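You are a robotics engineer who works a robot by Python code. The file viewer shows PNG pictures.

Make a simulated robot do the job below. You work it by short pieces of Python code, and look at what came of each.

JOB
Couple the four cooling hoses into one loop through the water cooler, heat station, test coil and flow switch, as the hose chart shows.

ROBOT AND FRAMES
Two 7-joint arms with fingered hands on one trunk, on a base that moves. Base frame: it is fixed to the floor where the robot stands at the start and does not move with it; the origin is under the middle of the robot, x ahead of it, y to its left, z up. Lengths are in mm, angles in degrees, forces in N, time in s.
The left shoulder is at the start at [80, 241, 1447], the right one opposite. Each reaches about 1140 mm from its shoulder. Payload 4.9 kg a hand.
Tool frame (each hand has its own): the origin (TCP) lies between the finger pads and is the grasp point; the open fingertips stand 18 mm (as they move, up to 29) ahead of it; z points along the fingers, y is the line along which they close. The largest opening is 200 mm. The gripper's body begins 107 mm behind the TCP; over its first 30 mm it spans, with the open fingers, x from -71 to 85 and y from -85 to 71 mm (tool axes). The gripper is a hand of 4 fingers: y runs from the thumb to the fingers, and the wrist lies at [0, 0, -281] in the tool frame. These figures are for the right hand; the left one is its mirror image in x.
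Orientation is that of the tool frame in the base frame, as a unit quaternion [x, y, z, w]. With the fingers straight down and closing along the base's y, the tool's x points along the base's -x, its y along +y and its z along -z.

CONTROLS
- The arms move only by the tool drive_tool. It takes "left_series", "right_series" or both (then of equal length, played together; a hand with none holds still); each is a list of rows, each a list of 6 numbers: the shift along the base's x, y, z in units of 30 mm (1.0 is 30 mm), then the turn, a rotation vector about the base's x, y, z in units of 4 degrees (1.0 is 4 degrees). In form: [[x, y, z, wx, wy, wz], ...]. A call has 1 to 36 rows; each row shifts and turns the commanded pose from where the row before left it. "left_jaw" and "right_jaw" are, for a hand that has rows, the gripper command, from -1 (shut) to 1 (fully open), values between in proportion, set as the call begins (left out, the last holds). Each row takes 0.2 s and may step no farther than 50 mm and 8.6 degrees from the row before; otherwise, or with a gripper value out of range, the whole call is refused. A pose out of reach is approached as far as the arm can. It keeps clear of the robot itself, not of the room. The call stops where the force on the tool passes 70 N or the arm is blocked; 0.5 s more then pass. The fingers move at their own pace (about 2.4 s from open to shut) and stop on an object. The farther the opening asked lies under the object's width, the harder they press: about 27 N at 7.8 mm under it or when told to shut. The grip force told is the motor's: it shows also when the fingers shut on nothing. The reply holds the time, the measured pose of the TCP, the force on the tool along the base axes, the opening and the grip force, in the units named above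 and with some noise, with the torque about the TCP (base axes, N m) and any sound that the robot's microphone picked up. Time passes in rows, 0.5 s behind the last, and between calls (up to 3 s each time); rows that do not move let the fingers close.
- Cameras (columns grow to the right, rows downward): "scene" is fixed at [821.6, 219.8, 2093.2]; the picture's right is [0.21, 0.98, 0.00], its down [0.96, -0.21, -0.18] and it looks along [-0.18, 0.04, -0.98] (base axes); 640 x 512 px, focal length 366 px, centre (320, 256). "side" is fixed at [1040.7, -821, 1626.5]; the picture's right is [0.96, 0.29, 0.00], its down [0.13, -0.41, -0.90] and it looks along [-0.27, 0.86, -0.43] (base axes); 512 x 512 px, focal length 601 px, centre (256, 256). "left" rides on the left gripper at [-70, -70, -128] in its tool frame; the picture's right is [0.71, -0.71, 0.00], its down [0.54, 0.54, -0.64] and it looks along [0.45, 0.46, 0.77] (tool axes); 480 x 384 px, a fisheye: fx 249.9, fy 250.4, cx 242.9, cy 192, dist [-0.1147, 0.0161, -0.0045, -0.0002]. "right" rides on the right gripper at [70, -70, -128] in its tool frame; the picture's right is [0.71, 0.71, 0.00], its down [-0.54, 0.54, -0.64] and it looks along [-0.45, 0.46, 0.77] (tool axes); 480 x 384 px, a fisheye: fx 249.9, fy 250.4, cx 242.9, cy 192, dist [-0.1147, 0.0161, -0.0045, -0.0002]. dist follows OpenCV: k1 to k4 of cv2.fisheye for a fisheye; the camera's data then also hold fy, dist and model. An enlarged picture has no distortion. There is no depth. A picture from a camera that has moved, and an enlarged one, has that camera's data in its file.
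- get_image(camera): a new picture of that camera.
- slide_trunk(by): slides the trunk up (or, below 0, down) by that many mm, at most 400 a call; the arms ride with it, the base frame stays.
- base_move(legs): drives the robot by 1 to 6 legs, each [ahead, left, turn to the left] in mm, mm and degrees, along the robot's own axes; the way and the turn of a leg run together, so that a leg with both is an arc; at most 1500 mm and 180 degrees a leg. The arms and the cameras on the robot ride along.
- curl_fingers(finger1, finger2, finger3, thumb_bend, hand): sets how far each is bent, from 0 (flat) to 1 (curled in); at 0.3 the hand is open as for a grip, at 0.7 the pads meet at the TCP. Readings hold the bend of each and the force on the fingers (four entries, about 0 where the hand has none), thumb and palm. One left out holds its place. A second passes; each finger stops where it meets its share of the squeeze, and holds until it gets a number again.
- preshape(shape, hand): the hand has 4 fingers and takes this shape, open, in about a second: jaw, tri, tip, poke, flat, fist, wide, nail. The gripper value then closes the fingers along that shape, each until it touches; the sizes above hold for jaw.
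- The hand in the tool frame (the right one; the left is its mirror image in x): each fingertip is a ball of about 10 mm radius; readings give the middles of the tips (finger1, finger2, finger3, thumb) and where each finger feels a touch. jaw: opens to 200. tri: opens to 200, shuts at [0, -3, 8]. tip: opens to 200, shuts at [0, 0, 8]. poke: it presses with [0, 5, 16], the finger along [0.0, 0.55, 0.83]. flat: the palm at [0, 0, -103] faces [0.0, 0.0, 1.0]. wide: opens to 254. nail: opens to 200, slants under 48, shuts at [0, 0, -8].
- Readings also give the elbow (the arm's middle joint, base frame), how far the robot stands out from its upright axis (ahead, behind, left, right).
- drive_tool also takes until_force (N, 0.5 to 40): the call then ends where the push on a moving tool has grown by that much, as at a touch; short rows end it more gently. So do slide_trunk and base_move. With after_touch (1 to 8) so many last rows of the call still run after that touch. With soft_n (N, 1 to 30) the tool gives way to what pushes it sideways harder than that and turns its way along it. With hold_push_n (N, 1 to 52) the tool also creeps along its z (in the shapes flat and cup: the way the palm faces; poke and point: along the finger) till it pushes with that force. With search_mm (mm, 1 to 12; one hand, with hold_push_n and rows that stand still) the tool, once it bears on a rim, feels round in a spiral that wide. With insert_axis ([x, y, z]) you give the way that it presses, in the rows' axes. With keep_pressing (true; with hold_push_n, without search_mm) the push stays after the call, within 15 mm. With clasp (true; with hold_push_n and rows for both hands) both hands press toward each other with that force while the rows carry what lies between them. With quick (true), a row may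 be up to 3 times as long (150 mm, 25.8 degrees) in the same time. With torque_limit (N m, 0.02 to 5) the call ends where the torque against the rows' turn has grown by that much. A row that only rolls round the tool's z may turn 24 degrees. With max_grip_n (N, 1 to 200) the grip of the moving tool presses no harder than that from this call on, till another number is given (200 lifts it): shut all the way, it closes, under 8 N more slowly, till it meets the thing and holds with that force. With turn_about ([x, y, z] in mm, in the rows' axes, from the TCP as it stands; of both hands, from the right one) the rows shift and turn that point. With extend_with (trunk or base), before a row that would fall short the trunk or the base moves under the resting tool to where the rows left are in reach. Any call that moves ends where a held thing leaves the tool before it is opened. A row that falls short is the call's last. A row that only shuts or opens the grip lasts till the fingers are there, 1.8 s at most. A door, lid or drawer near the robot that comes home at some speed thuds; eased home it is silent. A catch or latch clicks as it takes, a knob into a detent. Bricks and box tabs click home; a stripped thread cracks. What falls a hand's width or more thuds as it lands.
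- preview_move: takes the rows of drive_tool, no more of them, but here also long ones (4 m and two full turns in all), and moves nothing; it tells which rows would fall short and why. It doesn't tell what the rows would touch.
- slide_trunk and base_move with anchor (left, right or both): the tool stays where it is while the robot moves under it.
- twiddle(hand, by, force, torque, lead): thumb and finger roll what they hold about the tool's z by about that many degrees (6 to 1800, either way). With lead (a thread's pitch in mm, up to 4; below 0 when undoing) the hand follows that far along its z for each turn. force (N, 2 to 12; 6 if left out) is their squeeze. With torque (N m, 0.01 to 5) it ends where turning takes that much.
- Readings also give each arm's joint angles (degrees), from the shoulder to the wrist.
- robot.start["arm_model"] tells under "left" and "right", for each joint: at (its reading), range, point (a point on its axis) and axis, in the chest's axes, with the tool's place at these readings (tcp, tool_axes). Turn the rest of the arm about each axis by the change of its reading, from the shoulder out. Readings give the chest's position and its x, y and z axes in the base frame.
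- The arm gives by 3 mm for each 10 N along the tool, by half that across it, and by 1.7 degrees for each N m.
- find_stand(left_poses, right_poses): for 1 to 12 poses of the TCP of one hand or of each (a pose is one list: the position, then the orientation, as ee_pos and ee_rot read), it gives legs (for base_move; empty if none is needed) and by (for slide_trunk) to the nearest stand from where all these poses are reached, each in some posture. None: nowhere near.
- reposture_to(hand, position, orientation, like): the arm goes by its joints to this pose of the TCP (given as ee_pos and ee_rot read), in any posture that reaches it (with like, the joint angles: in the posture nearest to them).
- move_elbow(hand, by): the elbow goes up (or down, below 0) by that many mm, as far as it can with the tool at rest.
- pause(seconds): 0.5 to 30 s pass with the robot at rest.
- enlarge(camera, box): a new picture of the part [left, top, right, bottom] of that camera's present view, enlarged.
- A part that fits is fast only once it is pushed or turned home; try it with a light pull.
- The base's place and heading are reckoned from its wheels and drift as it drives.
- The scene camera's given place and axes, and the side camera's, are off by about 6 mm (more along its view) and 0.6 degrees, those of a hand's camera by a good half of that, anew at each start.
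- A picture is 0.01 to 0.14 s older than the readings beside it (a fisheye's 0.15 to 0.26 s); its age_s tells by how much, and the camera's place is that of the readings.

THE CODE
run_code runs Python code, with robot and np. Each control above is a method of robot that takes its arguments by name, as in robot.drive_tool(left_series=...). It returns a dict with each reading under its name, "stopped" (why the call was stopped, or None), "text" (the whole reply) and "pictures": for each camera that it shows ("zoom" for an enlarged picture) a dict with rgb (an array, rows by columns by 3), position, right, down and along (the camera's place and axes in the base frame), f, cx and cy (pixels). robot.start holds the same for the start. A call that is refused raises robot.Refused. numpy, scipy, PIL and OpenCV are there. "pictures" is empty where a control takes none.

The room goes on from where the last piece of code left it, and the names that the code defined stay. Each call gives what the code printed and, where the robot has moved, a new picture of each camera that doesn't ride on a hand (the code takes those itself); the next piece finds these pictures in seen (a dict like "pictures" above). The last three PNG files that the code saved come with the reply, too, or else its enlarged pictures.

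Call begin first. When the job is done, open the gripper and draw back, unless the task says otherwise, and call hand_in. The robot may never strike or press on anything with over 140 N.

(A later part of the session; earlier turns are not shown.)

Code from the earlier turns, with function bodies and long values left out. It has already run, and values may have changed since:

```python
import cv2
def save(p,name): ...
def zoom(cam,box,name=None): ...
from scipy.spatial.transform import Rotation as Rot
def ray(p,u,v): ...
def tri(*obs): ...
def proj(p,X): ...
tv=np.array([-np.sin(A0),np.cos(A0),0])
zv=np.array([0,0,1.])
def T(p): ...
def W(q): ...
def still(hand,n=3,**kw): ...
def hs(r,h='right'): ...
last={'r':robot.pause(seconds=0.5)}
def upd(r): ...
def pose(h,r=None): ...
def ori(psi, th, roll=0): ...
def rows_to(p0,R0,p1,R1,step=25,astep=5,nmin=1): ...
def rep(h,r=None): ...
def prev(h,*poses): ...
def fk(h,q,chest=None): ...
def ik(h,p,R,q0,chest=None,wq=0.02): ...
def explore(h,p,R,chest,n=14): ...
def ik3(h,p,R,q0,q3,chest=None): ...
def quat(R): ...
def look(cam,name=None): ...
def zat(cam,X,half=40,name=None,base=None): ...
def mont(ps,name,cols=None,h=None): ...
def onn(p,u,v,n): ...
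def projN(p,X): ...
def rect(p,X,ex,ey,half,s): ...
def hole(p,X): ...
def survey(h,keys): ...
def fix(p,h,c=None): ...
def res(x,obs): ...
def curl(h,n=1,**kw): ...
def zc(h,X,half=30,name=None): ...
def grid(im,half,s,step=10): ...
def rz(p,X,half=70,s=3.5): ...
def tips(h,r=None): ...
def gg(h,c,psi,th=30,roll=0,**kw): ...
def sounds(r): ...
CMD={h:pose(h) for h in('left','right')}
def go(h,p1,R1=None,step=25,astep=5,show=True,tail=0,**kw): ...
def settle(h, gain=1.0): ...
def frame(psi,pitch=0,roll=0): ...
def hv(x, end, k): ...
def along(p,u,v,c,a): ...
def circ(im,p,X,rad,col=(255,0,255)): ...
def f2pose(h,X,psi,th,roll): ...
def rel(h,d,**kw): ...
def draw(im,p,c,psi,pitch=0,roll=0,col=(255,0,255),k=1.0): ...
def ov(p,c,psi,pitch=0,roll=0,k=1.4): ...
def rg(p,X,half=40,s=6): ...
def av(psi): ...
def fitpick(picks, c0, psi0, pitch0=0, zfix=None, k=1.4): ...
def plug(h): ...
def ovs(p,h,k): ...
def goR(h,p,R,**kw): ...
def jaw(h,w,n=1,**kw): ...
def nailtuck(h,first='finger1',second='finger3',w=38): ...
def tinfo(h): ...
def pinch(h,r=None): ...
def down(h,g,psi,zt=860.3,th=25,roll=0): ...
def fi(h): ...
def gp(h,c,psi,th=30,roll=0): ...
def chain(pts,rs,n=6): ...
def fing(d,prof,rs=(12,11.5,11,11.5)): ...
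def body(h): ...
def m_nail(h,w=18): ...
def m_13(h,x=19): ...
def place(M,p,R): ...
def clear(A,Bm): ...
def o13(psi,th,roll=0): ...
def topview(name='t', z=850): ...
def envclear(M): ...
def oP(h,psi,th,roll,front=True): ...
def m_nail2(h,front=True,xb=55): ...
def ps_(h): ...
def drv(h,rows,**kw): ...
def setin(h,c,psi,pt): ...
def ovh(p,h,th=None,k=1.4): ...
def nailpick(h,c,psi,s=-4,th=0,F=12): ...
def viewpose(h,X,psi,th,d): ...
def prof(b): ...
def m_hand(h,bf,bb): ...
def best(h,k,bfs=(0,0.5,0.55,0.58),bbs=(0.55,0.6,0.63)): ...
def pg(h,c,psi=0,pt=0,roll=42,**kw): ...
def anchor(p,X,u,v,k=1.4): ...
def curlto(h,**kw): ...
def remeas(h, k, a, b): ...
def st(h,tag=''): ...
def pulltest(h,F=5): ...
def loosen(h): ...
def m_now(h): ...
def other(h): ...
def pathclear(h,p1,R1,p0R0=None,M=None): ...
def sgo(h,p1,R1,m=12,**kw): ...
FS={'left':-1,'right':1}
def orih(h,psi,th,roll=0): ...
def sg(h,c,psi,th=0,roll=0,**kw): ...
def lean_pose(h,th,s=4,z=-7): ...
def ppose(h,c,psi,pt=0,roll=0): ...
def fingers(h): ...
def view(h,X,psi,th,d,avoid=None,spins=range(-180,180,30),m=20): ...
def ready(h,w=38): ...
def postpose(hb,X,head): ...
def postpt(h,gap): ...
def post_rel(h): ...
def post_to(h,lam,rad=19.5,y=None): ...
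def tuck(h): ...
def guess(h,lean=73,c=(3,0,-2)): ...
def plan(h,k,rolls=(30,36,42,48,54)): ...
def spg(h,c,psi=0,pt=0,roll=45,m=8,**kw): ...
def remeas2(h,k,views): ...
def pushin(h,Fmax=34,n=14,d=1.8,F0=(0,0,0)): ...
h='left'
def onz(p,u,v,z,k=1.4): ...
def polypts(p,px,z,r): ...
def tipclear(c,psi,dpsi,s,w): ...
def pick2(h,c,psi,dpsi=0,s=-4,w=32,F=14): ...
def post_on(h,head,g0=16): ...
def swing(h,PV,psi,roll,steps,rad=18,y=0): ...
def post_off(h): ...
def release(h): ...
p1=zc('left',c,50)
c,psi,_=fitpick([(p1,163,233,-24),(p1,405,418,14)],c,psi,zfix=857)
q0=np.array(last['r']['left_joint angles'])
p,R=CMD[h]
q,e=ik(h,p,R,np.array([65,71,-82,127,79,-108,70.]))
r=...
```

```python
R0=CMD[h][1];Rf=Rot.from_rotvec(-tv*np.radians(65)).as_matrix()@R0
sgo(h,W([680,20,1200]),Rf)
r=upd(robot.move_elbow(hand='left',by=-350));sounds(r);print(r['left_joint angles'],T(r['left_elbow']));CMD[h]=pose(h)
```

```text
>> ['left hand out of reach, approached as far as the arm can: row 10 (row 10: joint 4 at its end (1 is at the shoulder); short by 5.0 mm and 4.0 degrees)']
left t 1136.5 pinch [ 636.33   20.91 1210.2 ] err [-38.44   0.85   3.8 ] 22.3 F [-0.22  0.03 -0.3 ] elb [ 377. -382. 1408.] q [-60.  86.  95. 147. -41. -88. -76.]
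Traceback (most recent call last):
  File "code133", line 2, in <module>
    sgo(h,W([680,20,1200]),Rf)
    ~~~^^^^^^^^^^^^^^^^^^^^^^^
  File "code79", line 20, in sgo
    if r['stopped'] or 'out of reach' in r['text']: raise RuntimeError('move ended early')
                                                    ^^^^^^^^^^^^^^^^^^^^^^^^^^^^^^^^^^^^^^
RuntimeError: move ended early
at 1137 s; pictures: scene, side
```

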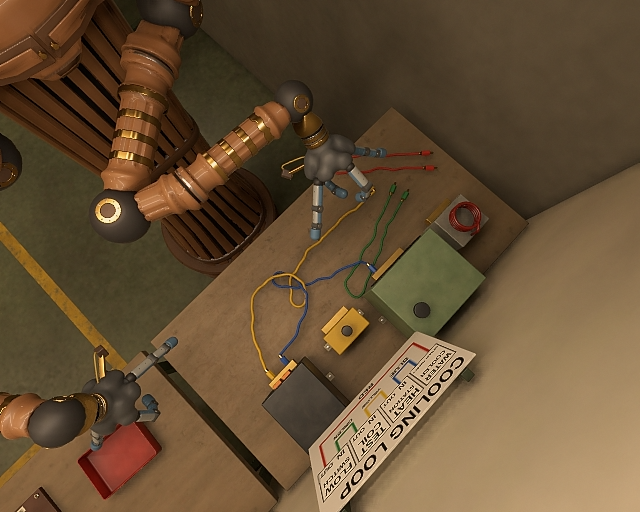

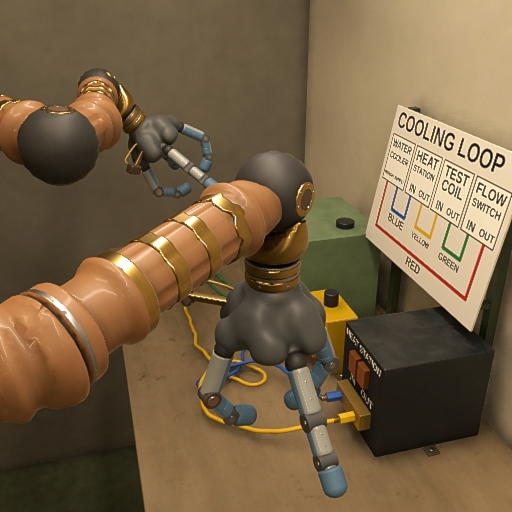

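```python
CMD[h]=pose(h)
sgo(h,W([760,40,1060]),Rf)
r=upd(robot.move_elbow(hand='left',by=-350));sounds(r);print(r['left_joint angles'],T(r['left_elbow']));CMD[h]=pose(h)
```

```text
left t 1138.6 pinch [ 754.56   43.39 1064.33] err [1.83 3.38 0.4 ] 0.2 F [-0.64 -0.06 -0.7 ] elb [ 376. -343. 1268.] q [-57.  69. 119. 126.  11. -74. -83.]
  >> ['left hand out of reach, approached as far as the arm can: row 1']
[-91.3, 14.6, 109.8, 126.3, 11.4, -60.4, -15.8] [ 162.47 -111.35 1007.4 ]
at 1142 s; pictures: scene, side
```

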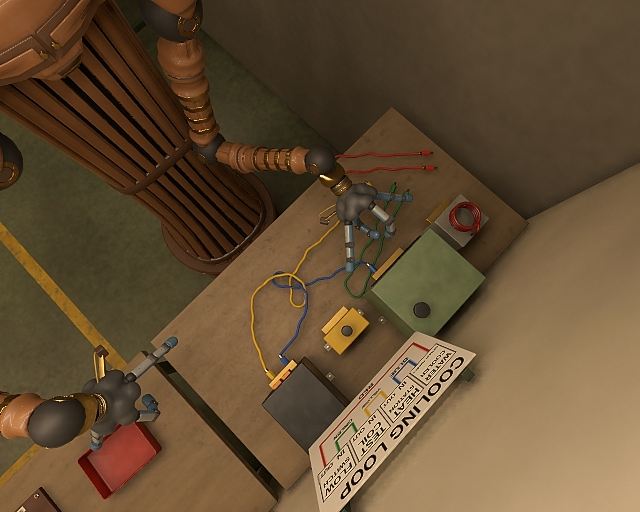

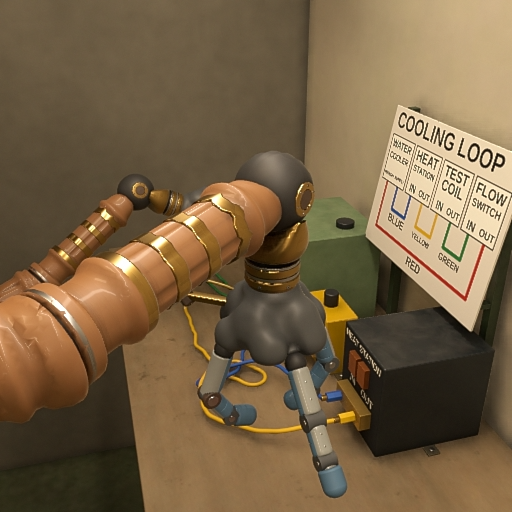

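```python
Rg=Rot.from_rotvec(-tv*np.radians(45)).as_matrix()@orih(h,60,0)
sgo(h,W([760,-180,1010]),Rg,m=10)
Rg2=Rot.from_rotvec(-zv*np.radians(55)).as_matrix()@Rg
print(pathclear(h,W([700,-290,1030]),Rg2))
sgo(h,W([700,-290,1030]),Rg2)
```

```text
left t 1144.2 pinch [ 752.99 -183.11 1015.45] err [-1.49 -2.8  -0.7 ] 0.3 F [-0.35  1.3   0.3 ] elb [ 182. -172. 1029.] q [-83.  20.  74. 118. -22. -76. -31.]
(('cool', 15.1), np.float64(239.7))
left t 1146.9 pinch [ 694.14 -287.78 1035.66] err [-2.47 -2.13 -0.5 ] 0.4 F [-0.25 -0.2  -0.3 ] elb [ 221. -157. 1030.] q [-68.  20.  64. 118.  18. -97. -77.]
at 1147 s; pictures: scene, side
```

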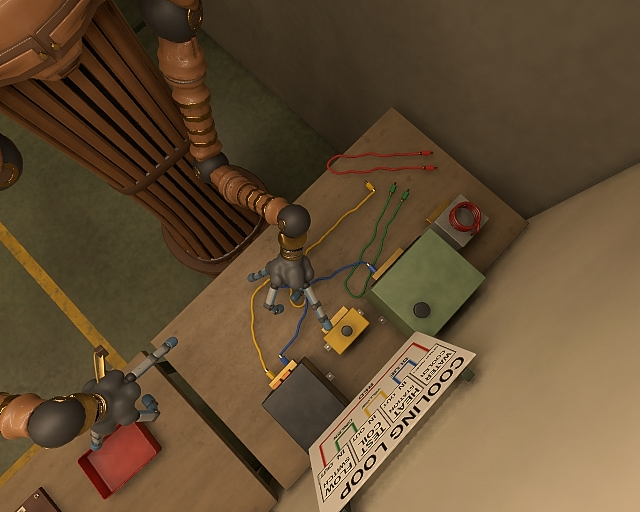

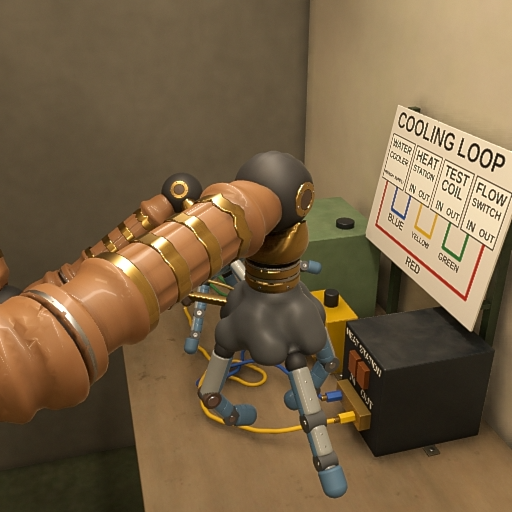

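```python
q0=np.array(last['r']['left_joint angles']);p,R=CMD[h];M=m_now(h)
p=p+W([-20,0,40])
cands=[]
for seed in ([0,25,-20,110,40,-100,-60],[20,30,-50,110,50,-100,-50],[40,40,-70,110,50,-90,-40]):
    q,e=ik(h,p,R,np.array(seed,float));dev=[];cl=[]
    for s in np.linspace(0,1,15):
        a,b,pts=fk(h,q0+(q-q0)*s);dev.append(np.linalg.norm(a-p));cl.append(envclear(place(M,a,b))[0][1])
    print(q.round(),round(e,2),T(fk(h,q)[2][3]).round(),'dev',round(max(dev)),'clear',min(cl));cands.append(q)
```

```text
[  3.  12. -18. 122.  30. -94. -55.] 0.0 [ 255.  -25. 1014.] dev 45 clear 76.3
[ 29.  16. -47. 122.  34. -90. -49.] 0.0 [ 269.   24. 1021.] dev 80 clear 76.3
[ 47.  27. -73. 122.  40. -81. -37.] 0.0 [ 303.  111. 1053.] dev 164 clear 76.3
at 1147 s; pictures: none, as the robot has not moved
```

```python
def repost(h,p,R,q):
    r=upd(robot.reposture_to(hand=h,position=list(map(float,p)),orientation=list(map(float,Rot.from_matrix(R).as_quat())),like=list(map(float,q))));sounds(r);CMD[h]=pose(h)
    print(r[h+'_joint angles'],T(r[h+'_elbow']),r['stopped'],r['t'])
repost(h,p,R,cands[1])
r=upd(robot.move_elbow(hand='left',by=120));sounds(r);print(r['left_joint angles'],T(r['left_elbow']));CMD[h]=pose(h)
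```

```text
[26.2, 14.6, -44.5, 123.1, 32.9, -91.0, -49.7] [ 269.18   21.58 1017.3 ] None 1152.9
[51.9, 45.3, -88.9, 123.2, 44.4, -68.7, -22.0] [ 361.05  210.05 1132.5 ]
at 1155 s; pictures: scene, side
```

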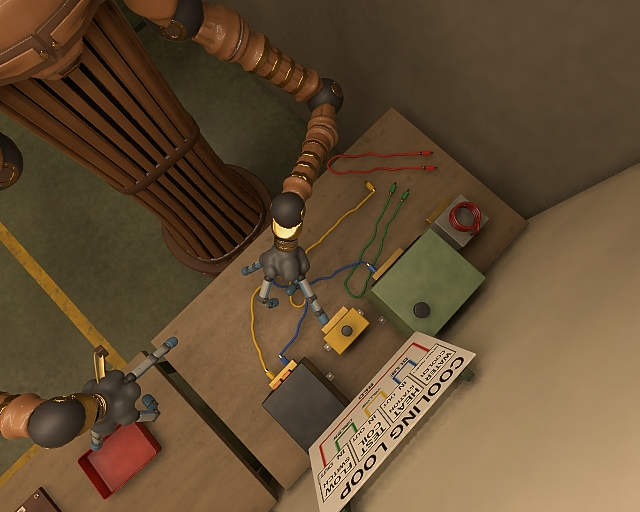

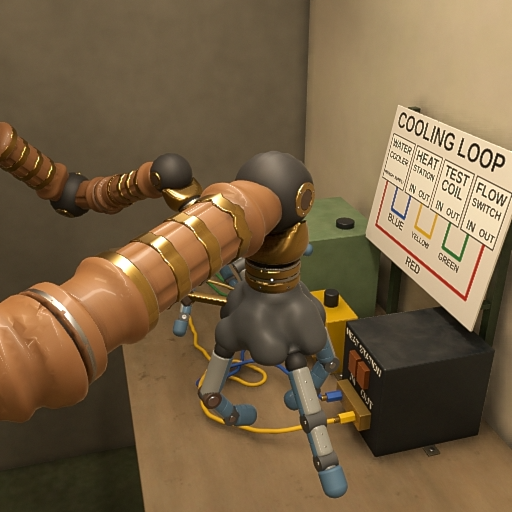

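```python
sg(h,W([650,-100,1050]),50)
sg(h,c+[0,0,150],psi);sg(h,c+[0,0,50],psi,tail=1)
p1=zc('left',c,50);mont([ov(p1,c,psi)],'a')
```

```text
left t 1158.2 pinch [ 649.8   -98.09 1049.75] err [-0.53  2.31 -0.5 ] 0.3 F [ 0.94  0.34 -0.3 ] elb [ 436.  254. 1261.] q [  48.   66.  -88.  114.   68. -101.   25.]
left t 1162.3 pinch [ 706.63  261.88 1006.35] err [-0.95  0.67 -0.93] 0.3 F [ 0.33  0.14 -0.2 ] elb [ 297.  365. 1275.] q [ 72.  67. -87.  92.  67. -93.  34.]
left t 1163.7 pinch [705.31 262.04 908.55] err [-2.28  0.82  1.27] 0.3 F [-0.39 -0.23  0.7 ] elb [ 295.  343. 1230.] q [ 71.  61. -92.  86.  61. -86.  30.]
at 1164 s; pictures: scene, side, a.png
```

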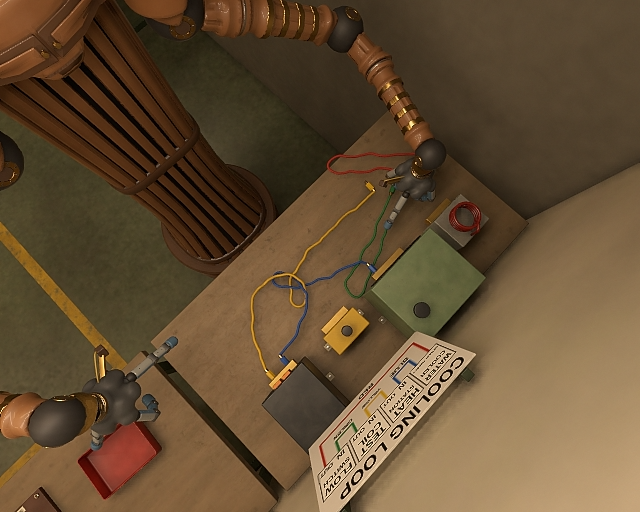

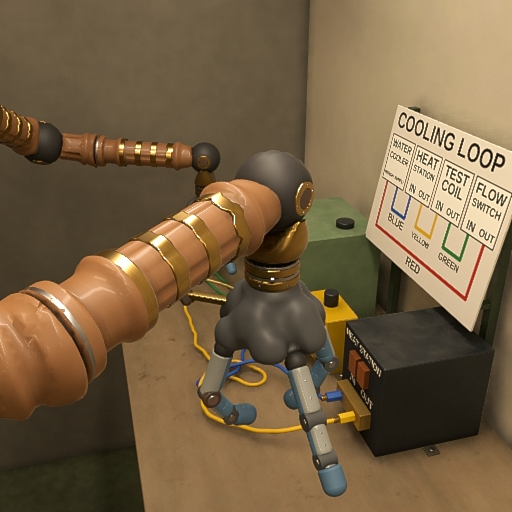

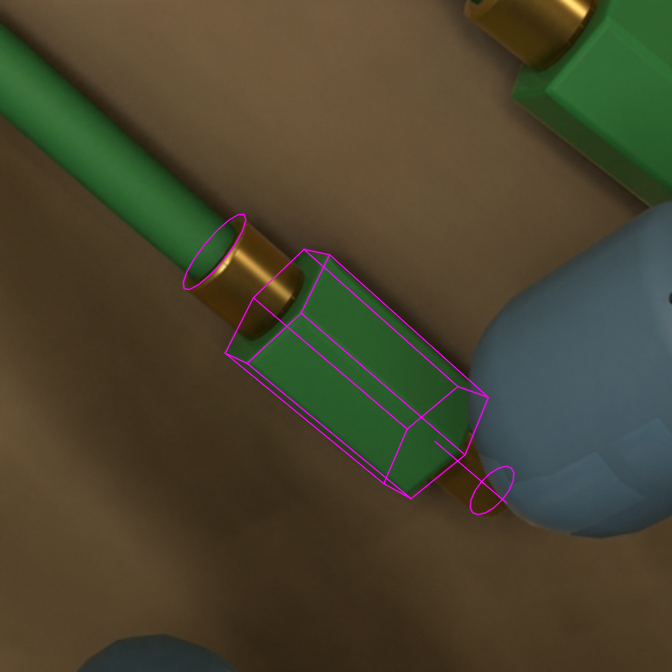

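```python
pick2(h,c+0.5*av(psi),psi,14,-4.5,28)
p1=zc('left',pinch(h),60);mont([ovh(p1,h,0)],'a')
```

```text
settle [ 0.24 -0.42  1.9 ] -> [-1.28  0.93  0.4 ] 0.38
settle [ 0.63 -1.27  0.7 ] -> [-0.08  0.39  0.  ] 0.32
  >> ["stopped in row 3 (left hand): the force on the tool changed by as much as was asked; the commanded pose now lies on the row's line, as far along as the tool got"]
tips z [871.6 866.7 871.7 867.3] off [-0.21  2.87  9.97] [0.1, 0.0, 0.1, 0.0, 2.2, 0.0]
left tips [0.5, 14.9, -6.5] [-0.5, -15.5, -7.6] F [0.0, 2.9, 0.1, 0.0, 3.4, 0.0] w 10.1 touch [None, [1.5, 7.7, -1.4], None, [-2.1, -8.1, -1.9]] ext [ 0.03 -0.14  0.4 ]
left tips [1.3, 14.6, -8.3] [-0.5, -15.5, -7.6] F [0.0, 5.9, 0.0, 0.0, 6.0, 0.0] w 9.2 touch [None, [-0.8, 7.8, -0.6], None, [-0.8, -8.4, -1.1]] ext [-0.23  0.12 -0.36]
at 1178 s; pictures: scene, side, a.png
```

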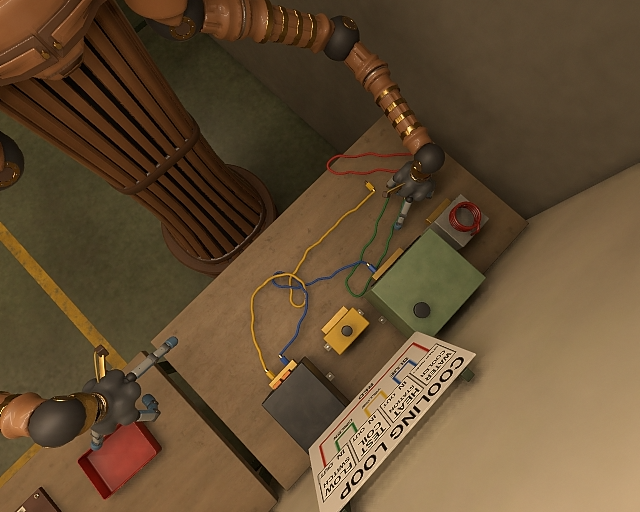

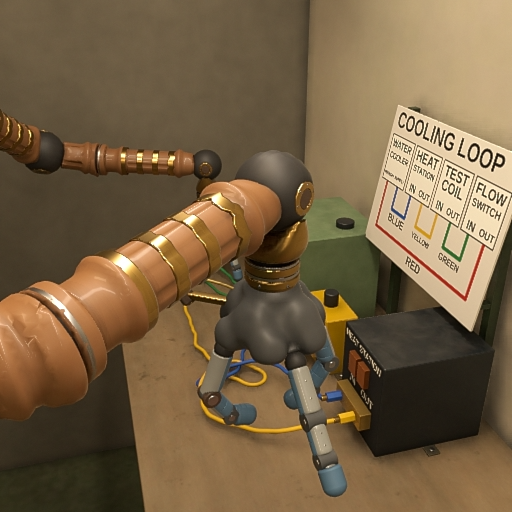

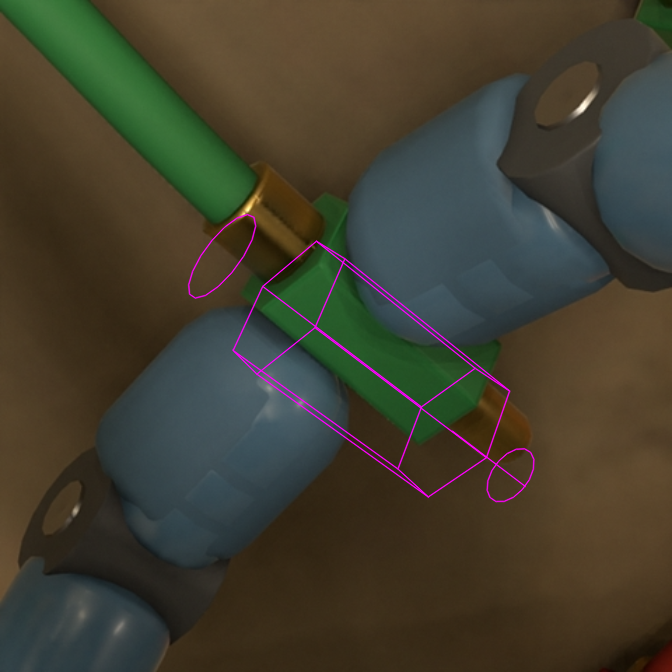

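```python
rel(h,[22,-45,-6],step=6,show=False);ps_(h)
r=rel(h,[0,0,-22],step=1.5,until_force=1.5);ps_(h)
jaw(h,36,4,max_grip_n=200)
rel(h,[0,0,42],step=10,tail=1)
c=pinch(h)*[1,1,0]+[0,0,857]+4*av(110);psi=110
p1=zc('left',c,50);mont([ov(p1,c,psi),cv2.resize(look('left')['rgb'],None,fx=1.6,fy=1.6)],'a')
```

```text
left tips [1.3, 14.6, -8.3] [-0.5, -15.5, -7.6] F [0.1, 5.9, 0.0, 0.0, 6.3, 0.0] w 9.2 touch [None, [-0.8, 8.5, -1.2], None, [-2.5, -8.0, -1.3]] ext [ 0.07  1.03 -0.8 ]
  >> ["stopped in row 4 (left hand): the force on the tool changed by as much as was asked; the commanded pose now lies on the row's line, as far along as the tool got"]
left t 1181.6 pinch [729.52 214.72 876.15] err [-0.03 -1.58 15.4 ] 0.3 F [-0.23  0.75  0.5 ] elb [ 326.  310. 1200.] q [ 66.  57. -90.  82.  58. -86.  46.]
left tips [1.1, 14.9, -6.5] [-0.5, -15.5, -7.6] F [0.0, 6.4, 0.0, 0.0, 6.8, 0.0] w 9.0 touch [None, [-1.3, 7.8, -1.1], None, [-1.6, -7.7, -0.4]] ext [-0.23  0.75  0.5 ]
left t 1185.2 pinch [730.65 212.35 919.85] err [ 0.41 -1.94  1.1 ] 0.2 F [0.39 0.23 0.5 ] elb [ 323.  318. 1218.] q [ 66.  59. -87.  86.  59. -90.  48.]
at 1185 s; pictures: scene, side, a.png
```

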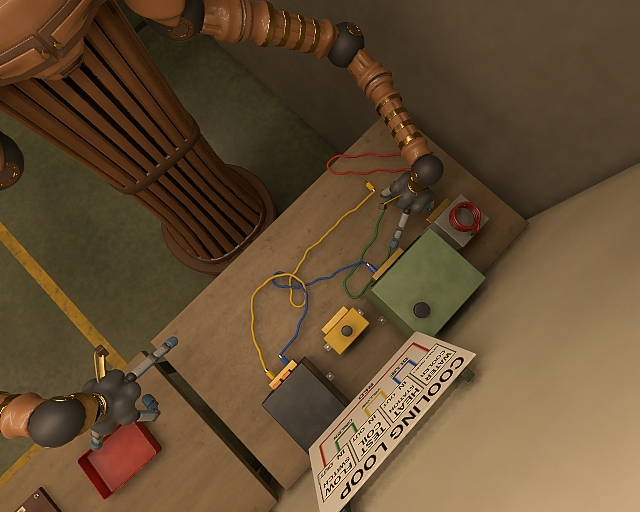

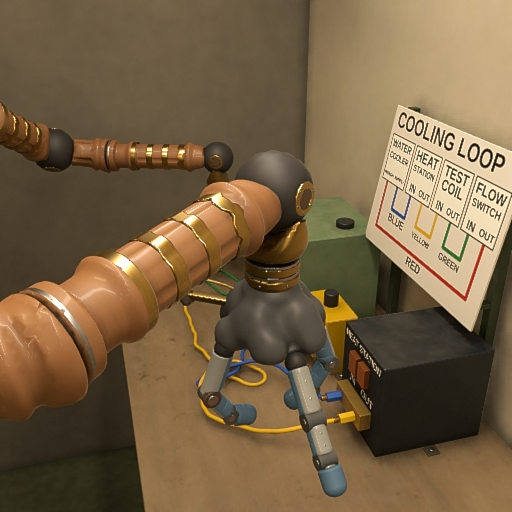

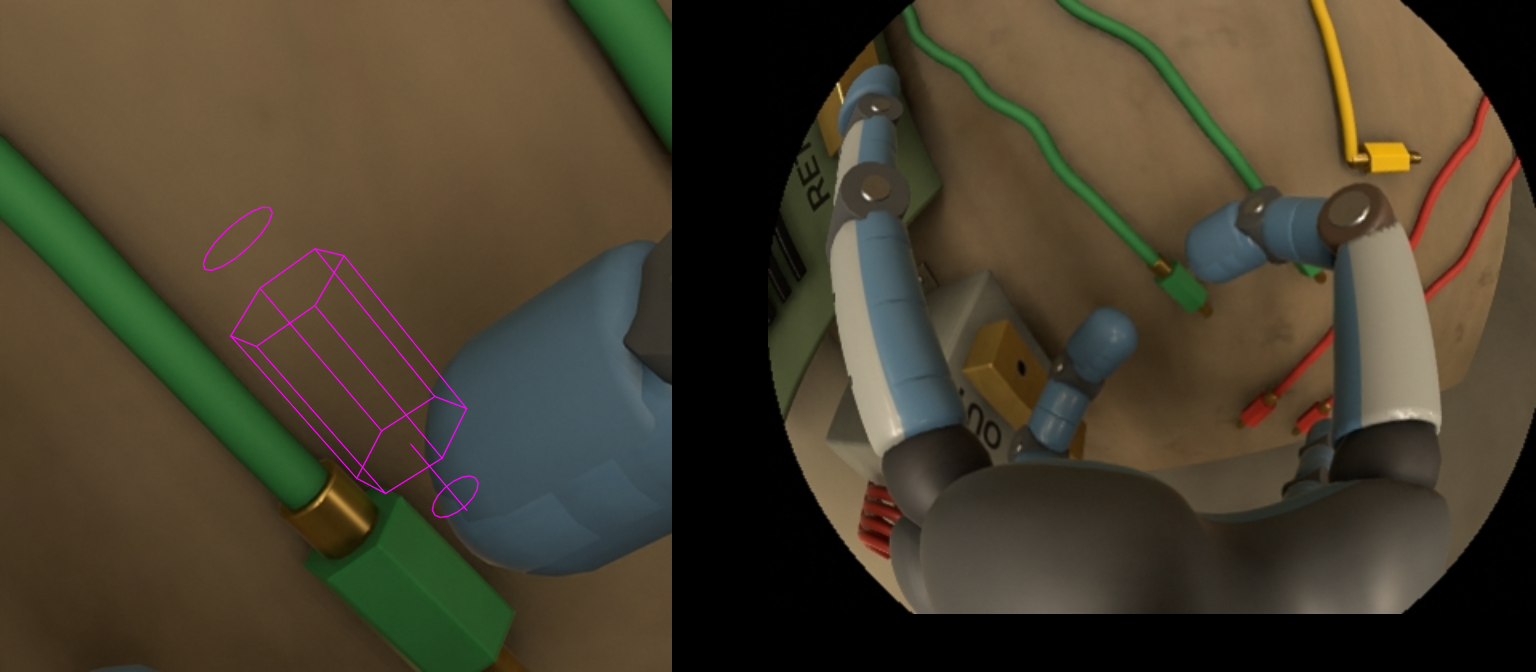

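```python
c,psi,_=fitpick([(p1,310,490,-24),(p1,470,645,14)],c+40*av(psi),psi,zfix=857)
sg(h,c+[0,0,50],psi,tail=1)
p1=zc('left',c,50);mont([ov(p1,c,psi),cv2.resize(look('left')['rgb'],None,fx=1.6,fy=1.6)],'a')
print('front tip',T(c+136*av(psi)),'rear',T(c-144*av(psi)))
```

```text
fit [730.62 254.37 857.  ] [113.25  -0.15] res 0.08
left t 1186.1 pinch [732.86 254.33 908.85] err [1.98 0.32 2.2 ] 0.5 F [ 0.17 -0.47  0.8 ] elb [ 319.  324. 1225.] q [ 67.  60. -88.  81.  60. -87.  39.]
front tip [676.93 379.32 857.  ] rear [787.47 122.07 857.  ]
at 1186 s; pictures: scene, side, a.png
```

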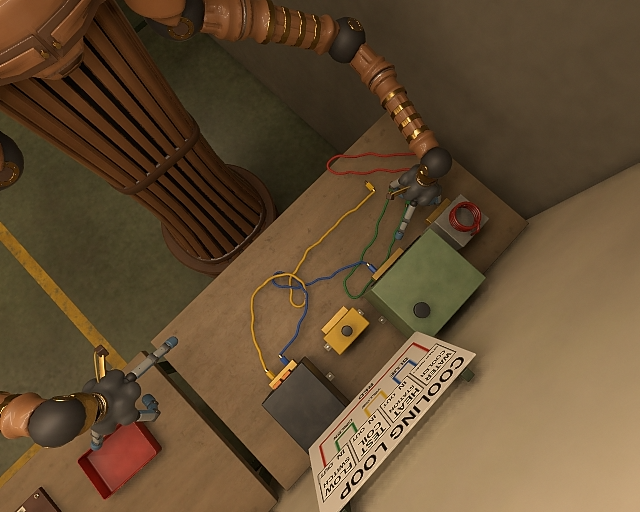

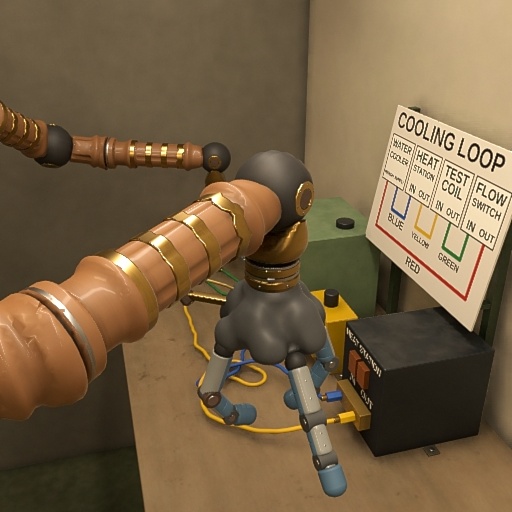

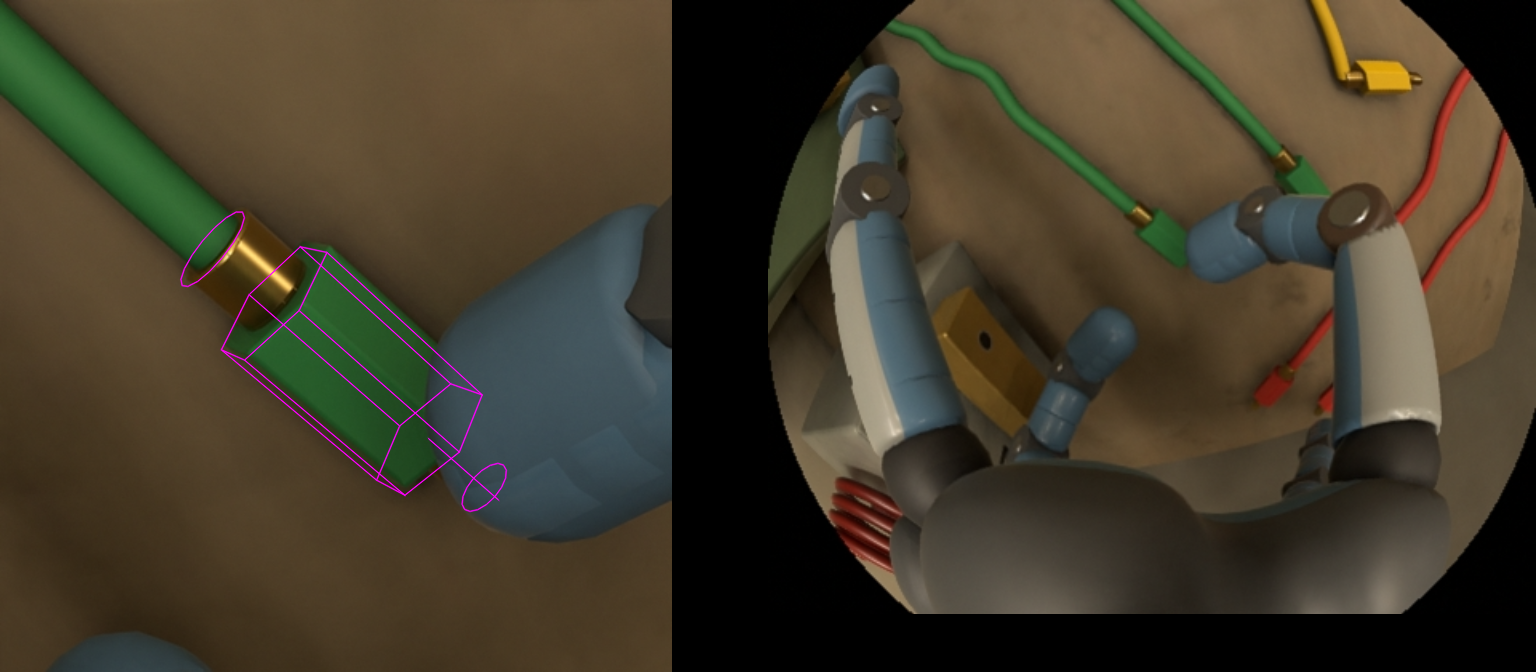

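```python
def nailpick(h,c,psi,s=-4,th=0,F=12):
    g=c+s*av(psi)
    print('clear',envclear(place(m_now(h),*gp(h,[g[0],g[1],885],psi,th))),envclear(place(m_now(h),*gp(h,[g[0],g[1],859],psi,th))))
    gg(h,[g[0],g[1],885],psi,th,step=10,show=False);settle(h,0.7)
    gg(h,[g[0],g[1],868],psi,th,step=4,tail=1,show=False);settle(h,0.5)
    r=rel(h,[0,0,-14],step=1.2,until_force=2.5,show=False)
    drv(h,[[0]*6]*3,hold_push_n=3);print('tips z',tips(h)[:,2].round(1),'off',T(pinch(h)-g),last['r'][h+'_finger forces']);CMD[h]=pose(h)
    if pinch(h)[2]>862:
        rel(h,[0,0,25],step=6,show=False);raise RuntimeError('touched down too high')
    drv(h,[[0]*6]*8,**{h+'_jaw':-1},hold_push_n=3,max_grip_n=5);CMD[h]=pose(h)
    rel(h,[0,0,22],step=6,show=False);ps_(h)
    drv(h,[[0]*6]*5,**{h+'_jaw':-1},max_grip_n=F);ps_(h)
pick2(h,c+0.5*av(psi),psi,-18,-4.5,29)
p1=zc('left',pinch(h),60);mont([ovh(p1,h,0)],'a')
```

```text
clear [('b4', 5.7), ('table', 23.5), ('coilb', 27.3)] [('table', -2.5), ('b4', 5.3), ('coilb', 27.3)]
settle [-0.47 -1.76  1.9 ] -> [-1.58  0.75 -1.5 ] 0.39
settle [-0.61 -1.43 -0.8 ] -> [-0.71 -0.65 -0.6 ] 0.49
  >> ["stopped in row 3 (left hand): the force on the tool changed by as much as was asked; the commanded pose now lies on the row's line, as far along as the tool got"]
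tips z [871.9 867.4 872.8 867.4] off [-0.55  0.74 10.41] [0.0, 8.7, 0.1, 0.0, 0.1, 0.0]
Traceback (most recent call last):
  File "code142", line 13, in <module>
    pick2(h,c+0.5*av(psi),psi,-18,-4.5,29)
    ~~~~~^^^^^^^^^^^^^^^^^^^^^^^^^^^^^^^^^
  File "code111", line 3, in pick2
    g=c+s*av(psi);nailpick(h,g,psi+dpsi,s=0,F=F)
                  ~~~~~~~~^^^^^^^^^^^^^^^^^^^^^^
  File "code142", line 9, in nailpick
    rel(h,[0,0,25],step=6,show=False);raise RuntimeError('touched down too high')
                                      ^^^^^^^^^^^^^^^^^^^^^^^^^^^^^^^^^^^^^^^^^^^
RuntimeError: touched down too high
at 1196 s; pictures: scene, side
```

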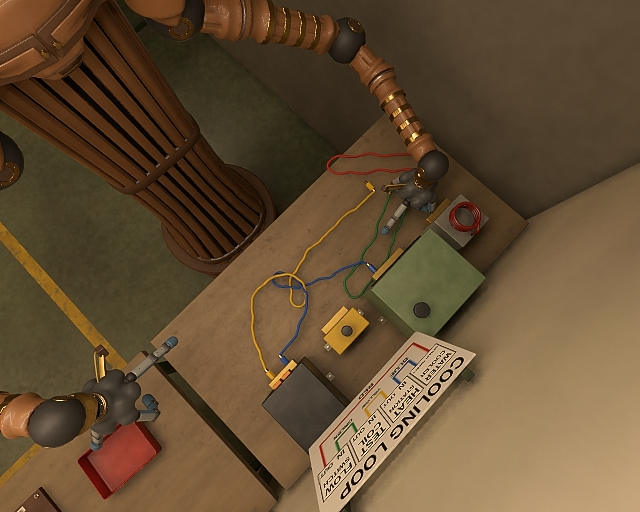

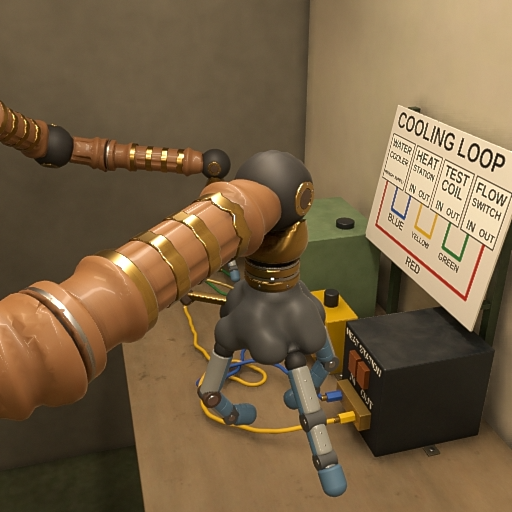

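```python
jaw(h,36,3,max_grip_n=200)
p1=zc('left',c,60);mont([ov(p1,c,psi),cv2.resize(look('left')['rgb'],None,fx=1.6,fy=1.6)],'a');print(T(pinch(h)),last['r']['left_fingertips'],T(last['r']['chest position']))
```

```text
[732.17 249.34 893.16] [[-146.2, 0.2, -12.6], [0.4, 29.1, -7.6], [145.8, -0.4, -13.5], [-0.5, -26.4, -8.3]] [  47.51 -253.11 1444.6 ]
at 1197 s; pictures: scene, side, a.png
```

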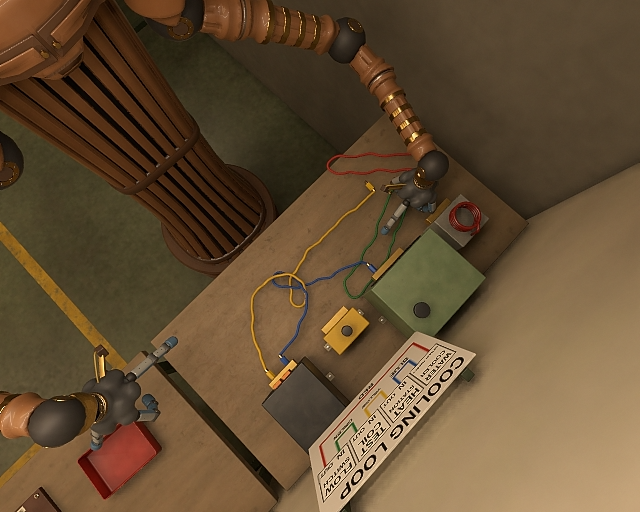

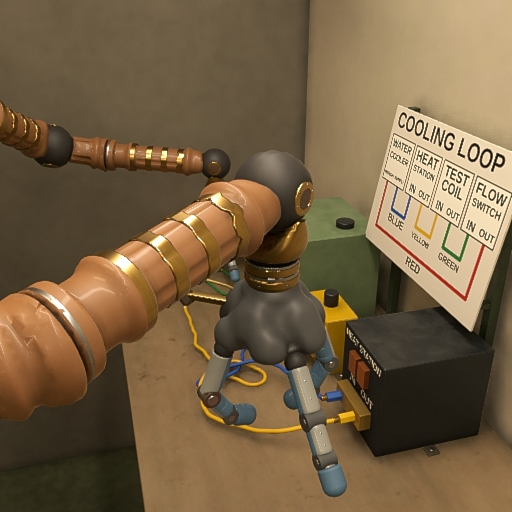

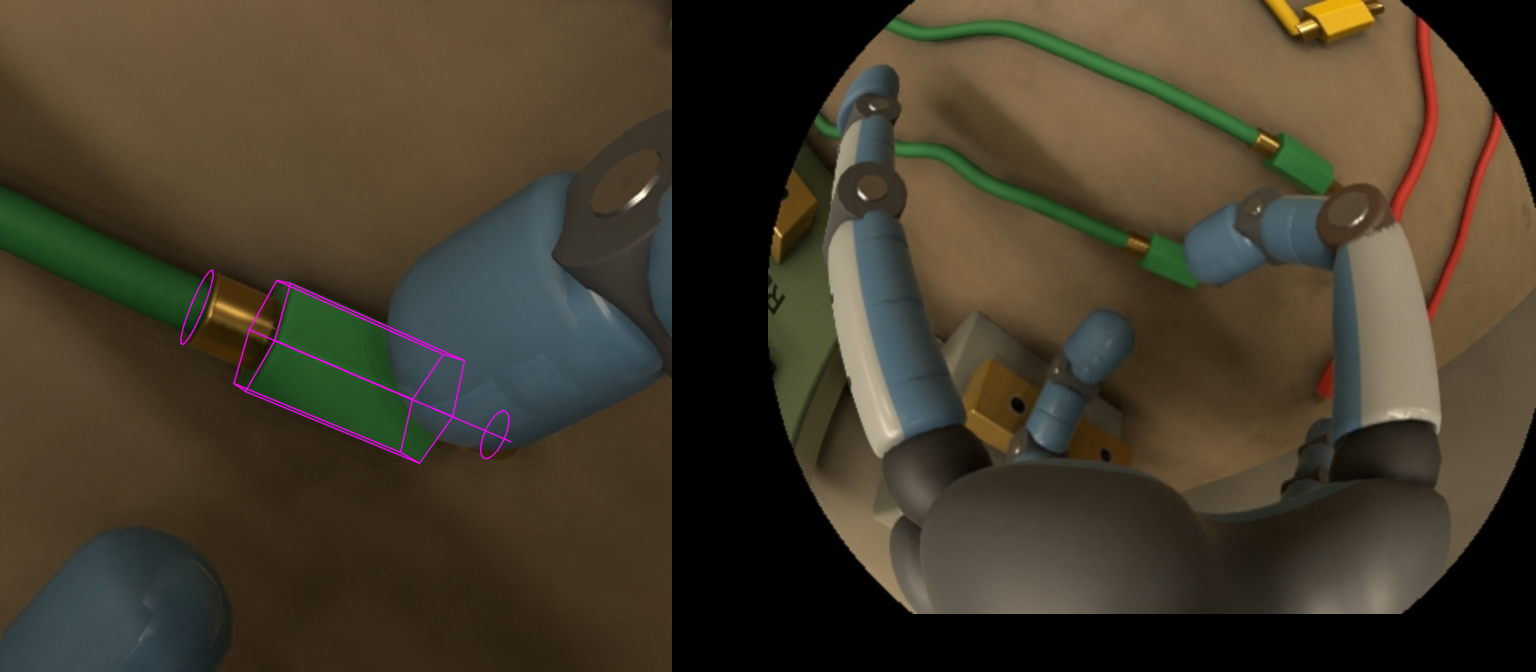

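```python
g=c-4*av(psi)
gg(h,[g[0],g[1],886],psi-18,0,step=3,tail=1,show=False);settle(h,0.5)
r=rel(h,[0,0,-32],step=1.5,until_force=2.5,show=False);upd(robot.pause(seconds=0.5))
print('tips z',tips(h)[:,2].round(1),'off',T(pinch(h)-g));ps_(h)
p1=zc('left',c,60);mont([ov(p1,c,psi)],'a')
```

```text
settle [ 0.68 -1.08  4.  ] -> [ 1.12 -0.77  4.  ] 1.65
  >> ["stopped in row 3 (left hand): the force on the tool changed by as much as was asked; the commanded pose now lies on the row's line, as far along as the tool got"]
tips z [896.3 892.3 896.8 889.8] off [ 1.35  1.13 34.03]
left tips [-0.2, 27.3, -7.6] [0.7, -27.9, -7.5] F [0.0, 3.5, 0.0, 0.0, 0.0, 0.1] w 35.6 touch [None, [-0.7, 85.1, -40.7], None, None] ext [-2.34  0.52  3.04]
at 1201 s; pictures: scene, side, a.png
```

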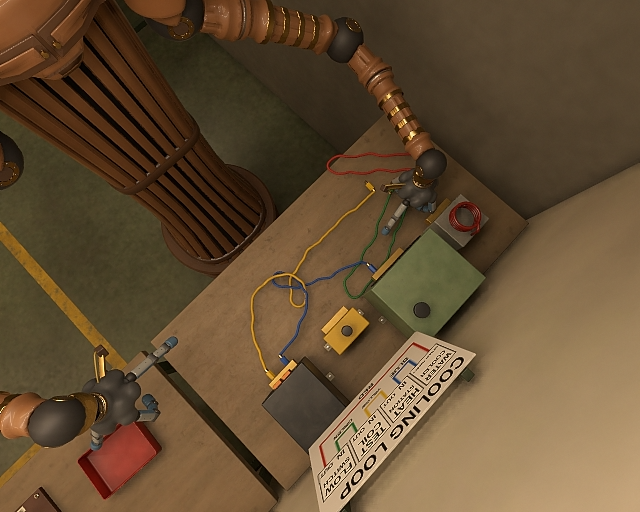

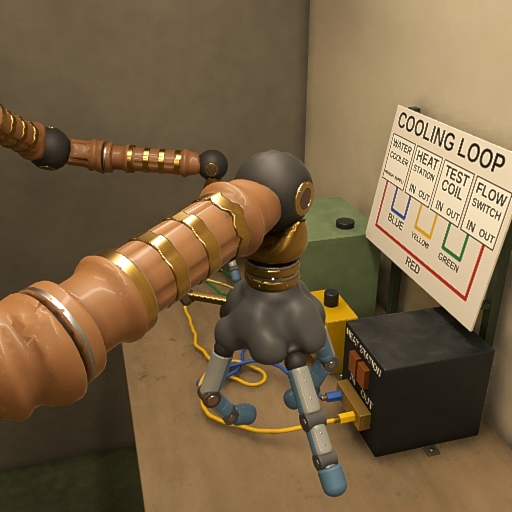

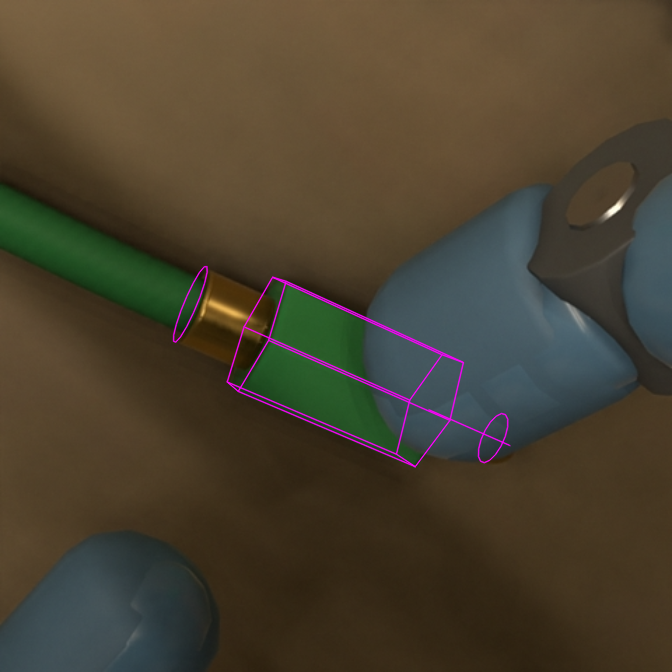

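```python
CMD[h]=pose(h);rel(h,[-6,0,8],step=4,show=False)
g=c-4*av(psi)+6*np.cross(zv,av(psi));print(T(g))
nailpick(h,g,psi,s=0,th=1.5,F=14)
p1=zc('left',pinch(h),60);mont([ovh(p1,h,0)],'a')
```

```text
[726.69 248.32 857.  ]
clear [('b4', 14.4), ('table', 21.8), ('b3', 35.7)] [('table', -4.2), ('b4', 14.1), ('coilb', 36.1)]
settle [-1.22 -2.74 -2.2 ] -> [ 0.63  0.11 -1.  ] 0.29
settle [ 1.    2.14 -1.2 ] -> [1.68 0.62 0.4 ] 0.18
  >> ["stopped in row 6 (left hand): the force on the tool changed by as much as was asked; the commanded pose now lies on the row's line, as far along as the tool got"]
tips z [866.3 862.9 871.2 863. ] off [0.69 0.26 5.96] [0.0, 0.0, 0.0, 0.0, 0.0, 0.1]
Traceback (most recent call last):
  File "code145", line 3, in <module>
    nailpick(h,g,psi,s=0,th=1.5,F=14)
    ~~~~~~~~^^^^^^^^^^^^^^^^^^^^^^^^^
  File "code142", line 9, in nailpick
    rel(h,[0,0,25],step=6,show=False);raise RuntimeError('touched down too high')
                                      ^^^^^^^^^^^^^^^^^^^^^^^^^^^^^^^^^^^^^^^^^^^
RuntimeError: touched down too high
at 1211 s; pictures: scene, side
```

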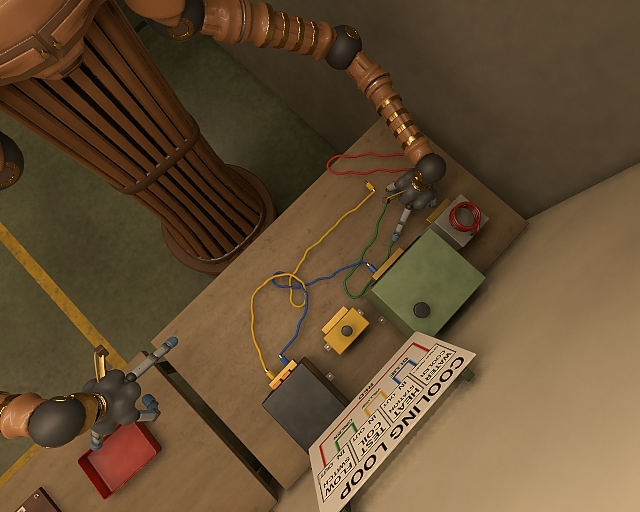

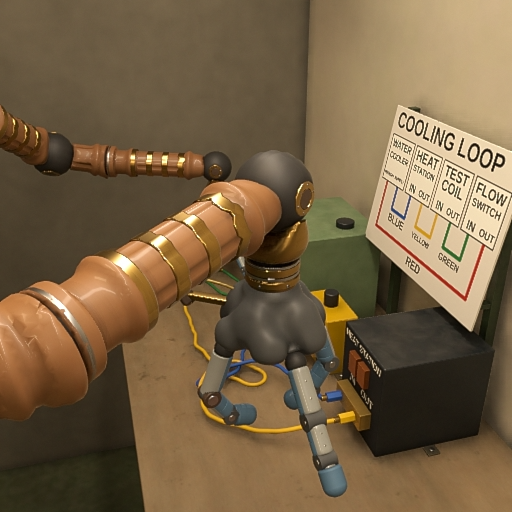

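```python
gg(h,[g[0],g[1],865],psi,1.5,step=4,tail=1,show=False)
drv(h,[[0]*6]*8,left_jaw=-1,max_grip_n=6);ps_(h)
rel(h,[0,0,4],step=2,show=False)
gg(h,W([712,250,869]),82,0,step=3,astep=2,tail=1);ps_(h)
gg(h,W([712,250,864]),82,0,step=2,tail=1,until_force=3);ps_(h)
jaw(h,36,4,max_grip_n=200);CMD[h]=pose(h)
rel(h,[0,0,42],step=10,tail=1)
c=W([712,254,857]);psi=82
p1=zc('left',c,50);mont([ov(p1,c,psi),cv2.resize(look('left')['rgb'],None,fx=1.6,fy=1.6)],'a')
```

```text
left tips [1.1, 15.6, -7.0] [-0.8, -15.1, -6.7] F [0.1, 6.9, 0.1, 0.0, 6.8, 0.1] w 8.3 touch [None, [-1.0, 8.7, -1.5], None, [2.6, -8.2, -0.2]] ext [ 0.51 -0.19  6.35]
left t 1220.1 pinch [711.23 249.43 869.55] err [-1.   -0.48  1.7 ] 1.8 F [-0.2   0.25  6.7 ] elb [ 306.  331. 1216.] q [ 69.  60. -94.  83.  59. -83.  10.]
left tips [1.1, 15.6, -7.0] [-0.8, -15.1, -6.7] F [1.3, 6.5, 0.5, 0.0, 6.2, 0.0] w 8.2 touch [[-127.4, 1.5, 9.9], [-1.5, 8.3, -1.1], [119.0, 5.5, 7.9], [1.6, -8.2, -2.1]] ext [-0.2   0.25  6.7 ]
  >> ["stopped in row 2 (left hand): the force on the tool changed by as much as was asked; the commanded pose now lies on the row's line, as far along as the tool got"]
left t 1221.2 pinch [712.71 249.53 872.15] err [ 0.5  -0.38  9.3 ] 1.9 F [-0.3  -0.64  3.3 ] elb [ 306.  327. 1217.] q [ 70.  60. -94.  83.  59. -83.  10.]
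left tips [1.1, 15.6, -7.0] [-0.8, -15.1, -6.7] F [0.2, 6.3, 0.1, 0.1, 6.1, 0.0] w 8.2 touch [[-126.7, -0.3, 11.2], [-2.2, 8.2, -1.2], None, [1.8, -7.7, -1.3]] ext [-0.3  -0.64  3.3 ]
left t 1224.5 pinch [712.4  250.99 912.21] err [ 0.69  0.51 -1.  ] 0.1 F [-0.14 -0.03  0.2 ] elb [ 303.  339. 1230.] q [ 70.  62. -92.  86.  61. -87.  10.]
at 1224 s; pictures: scene, side, a.png
```

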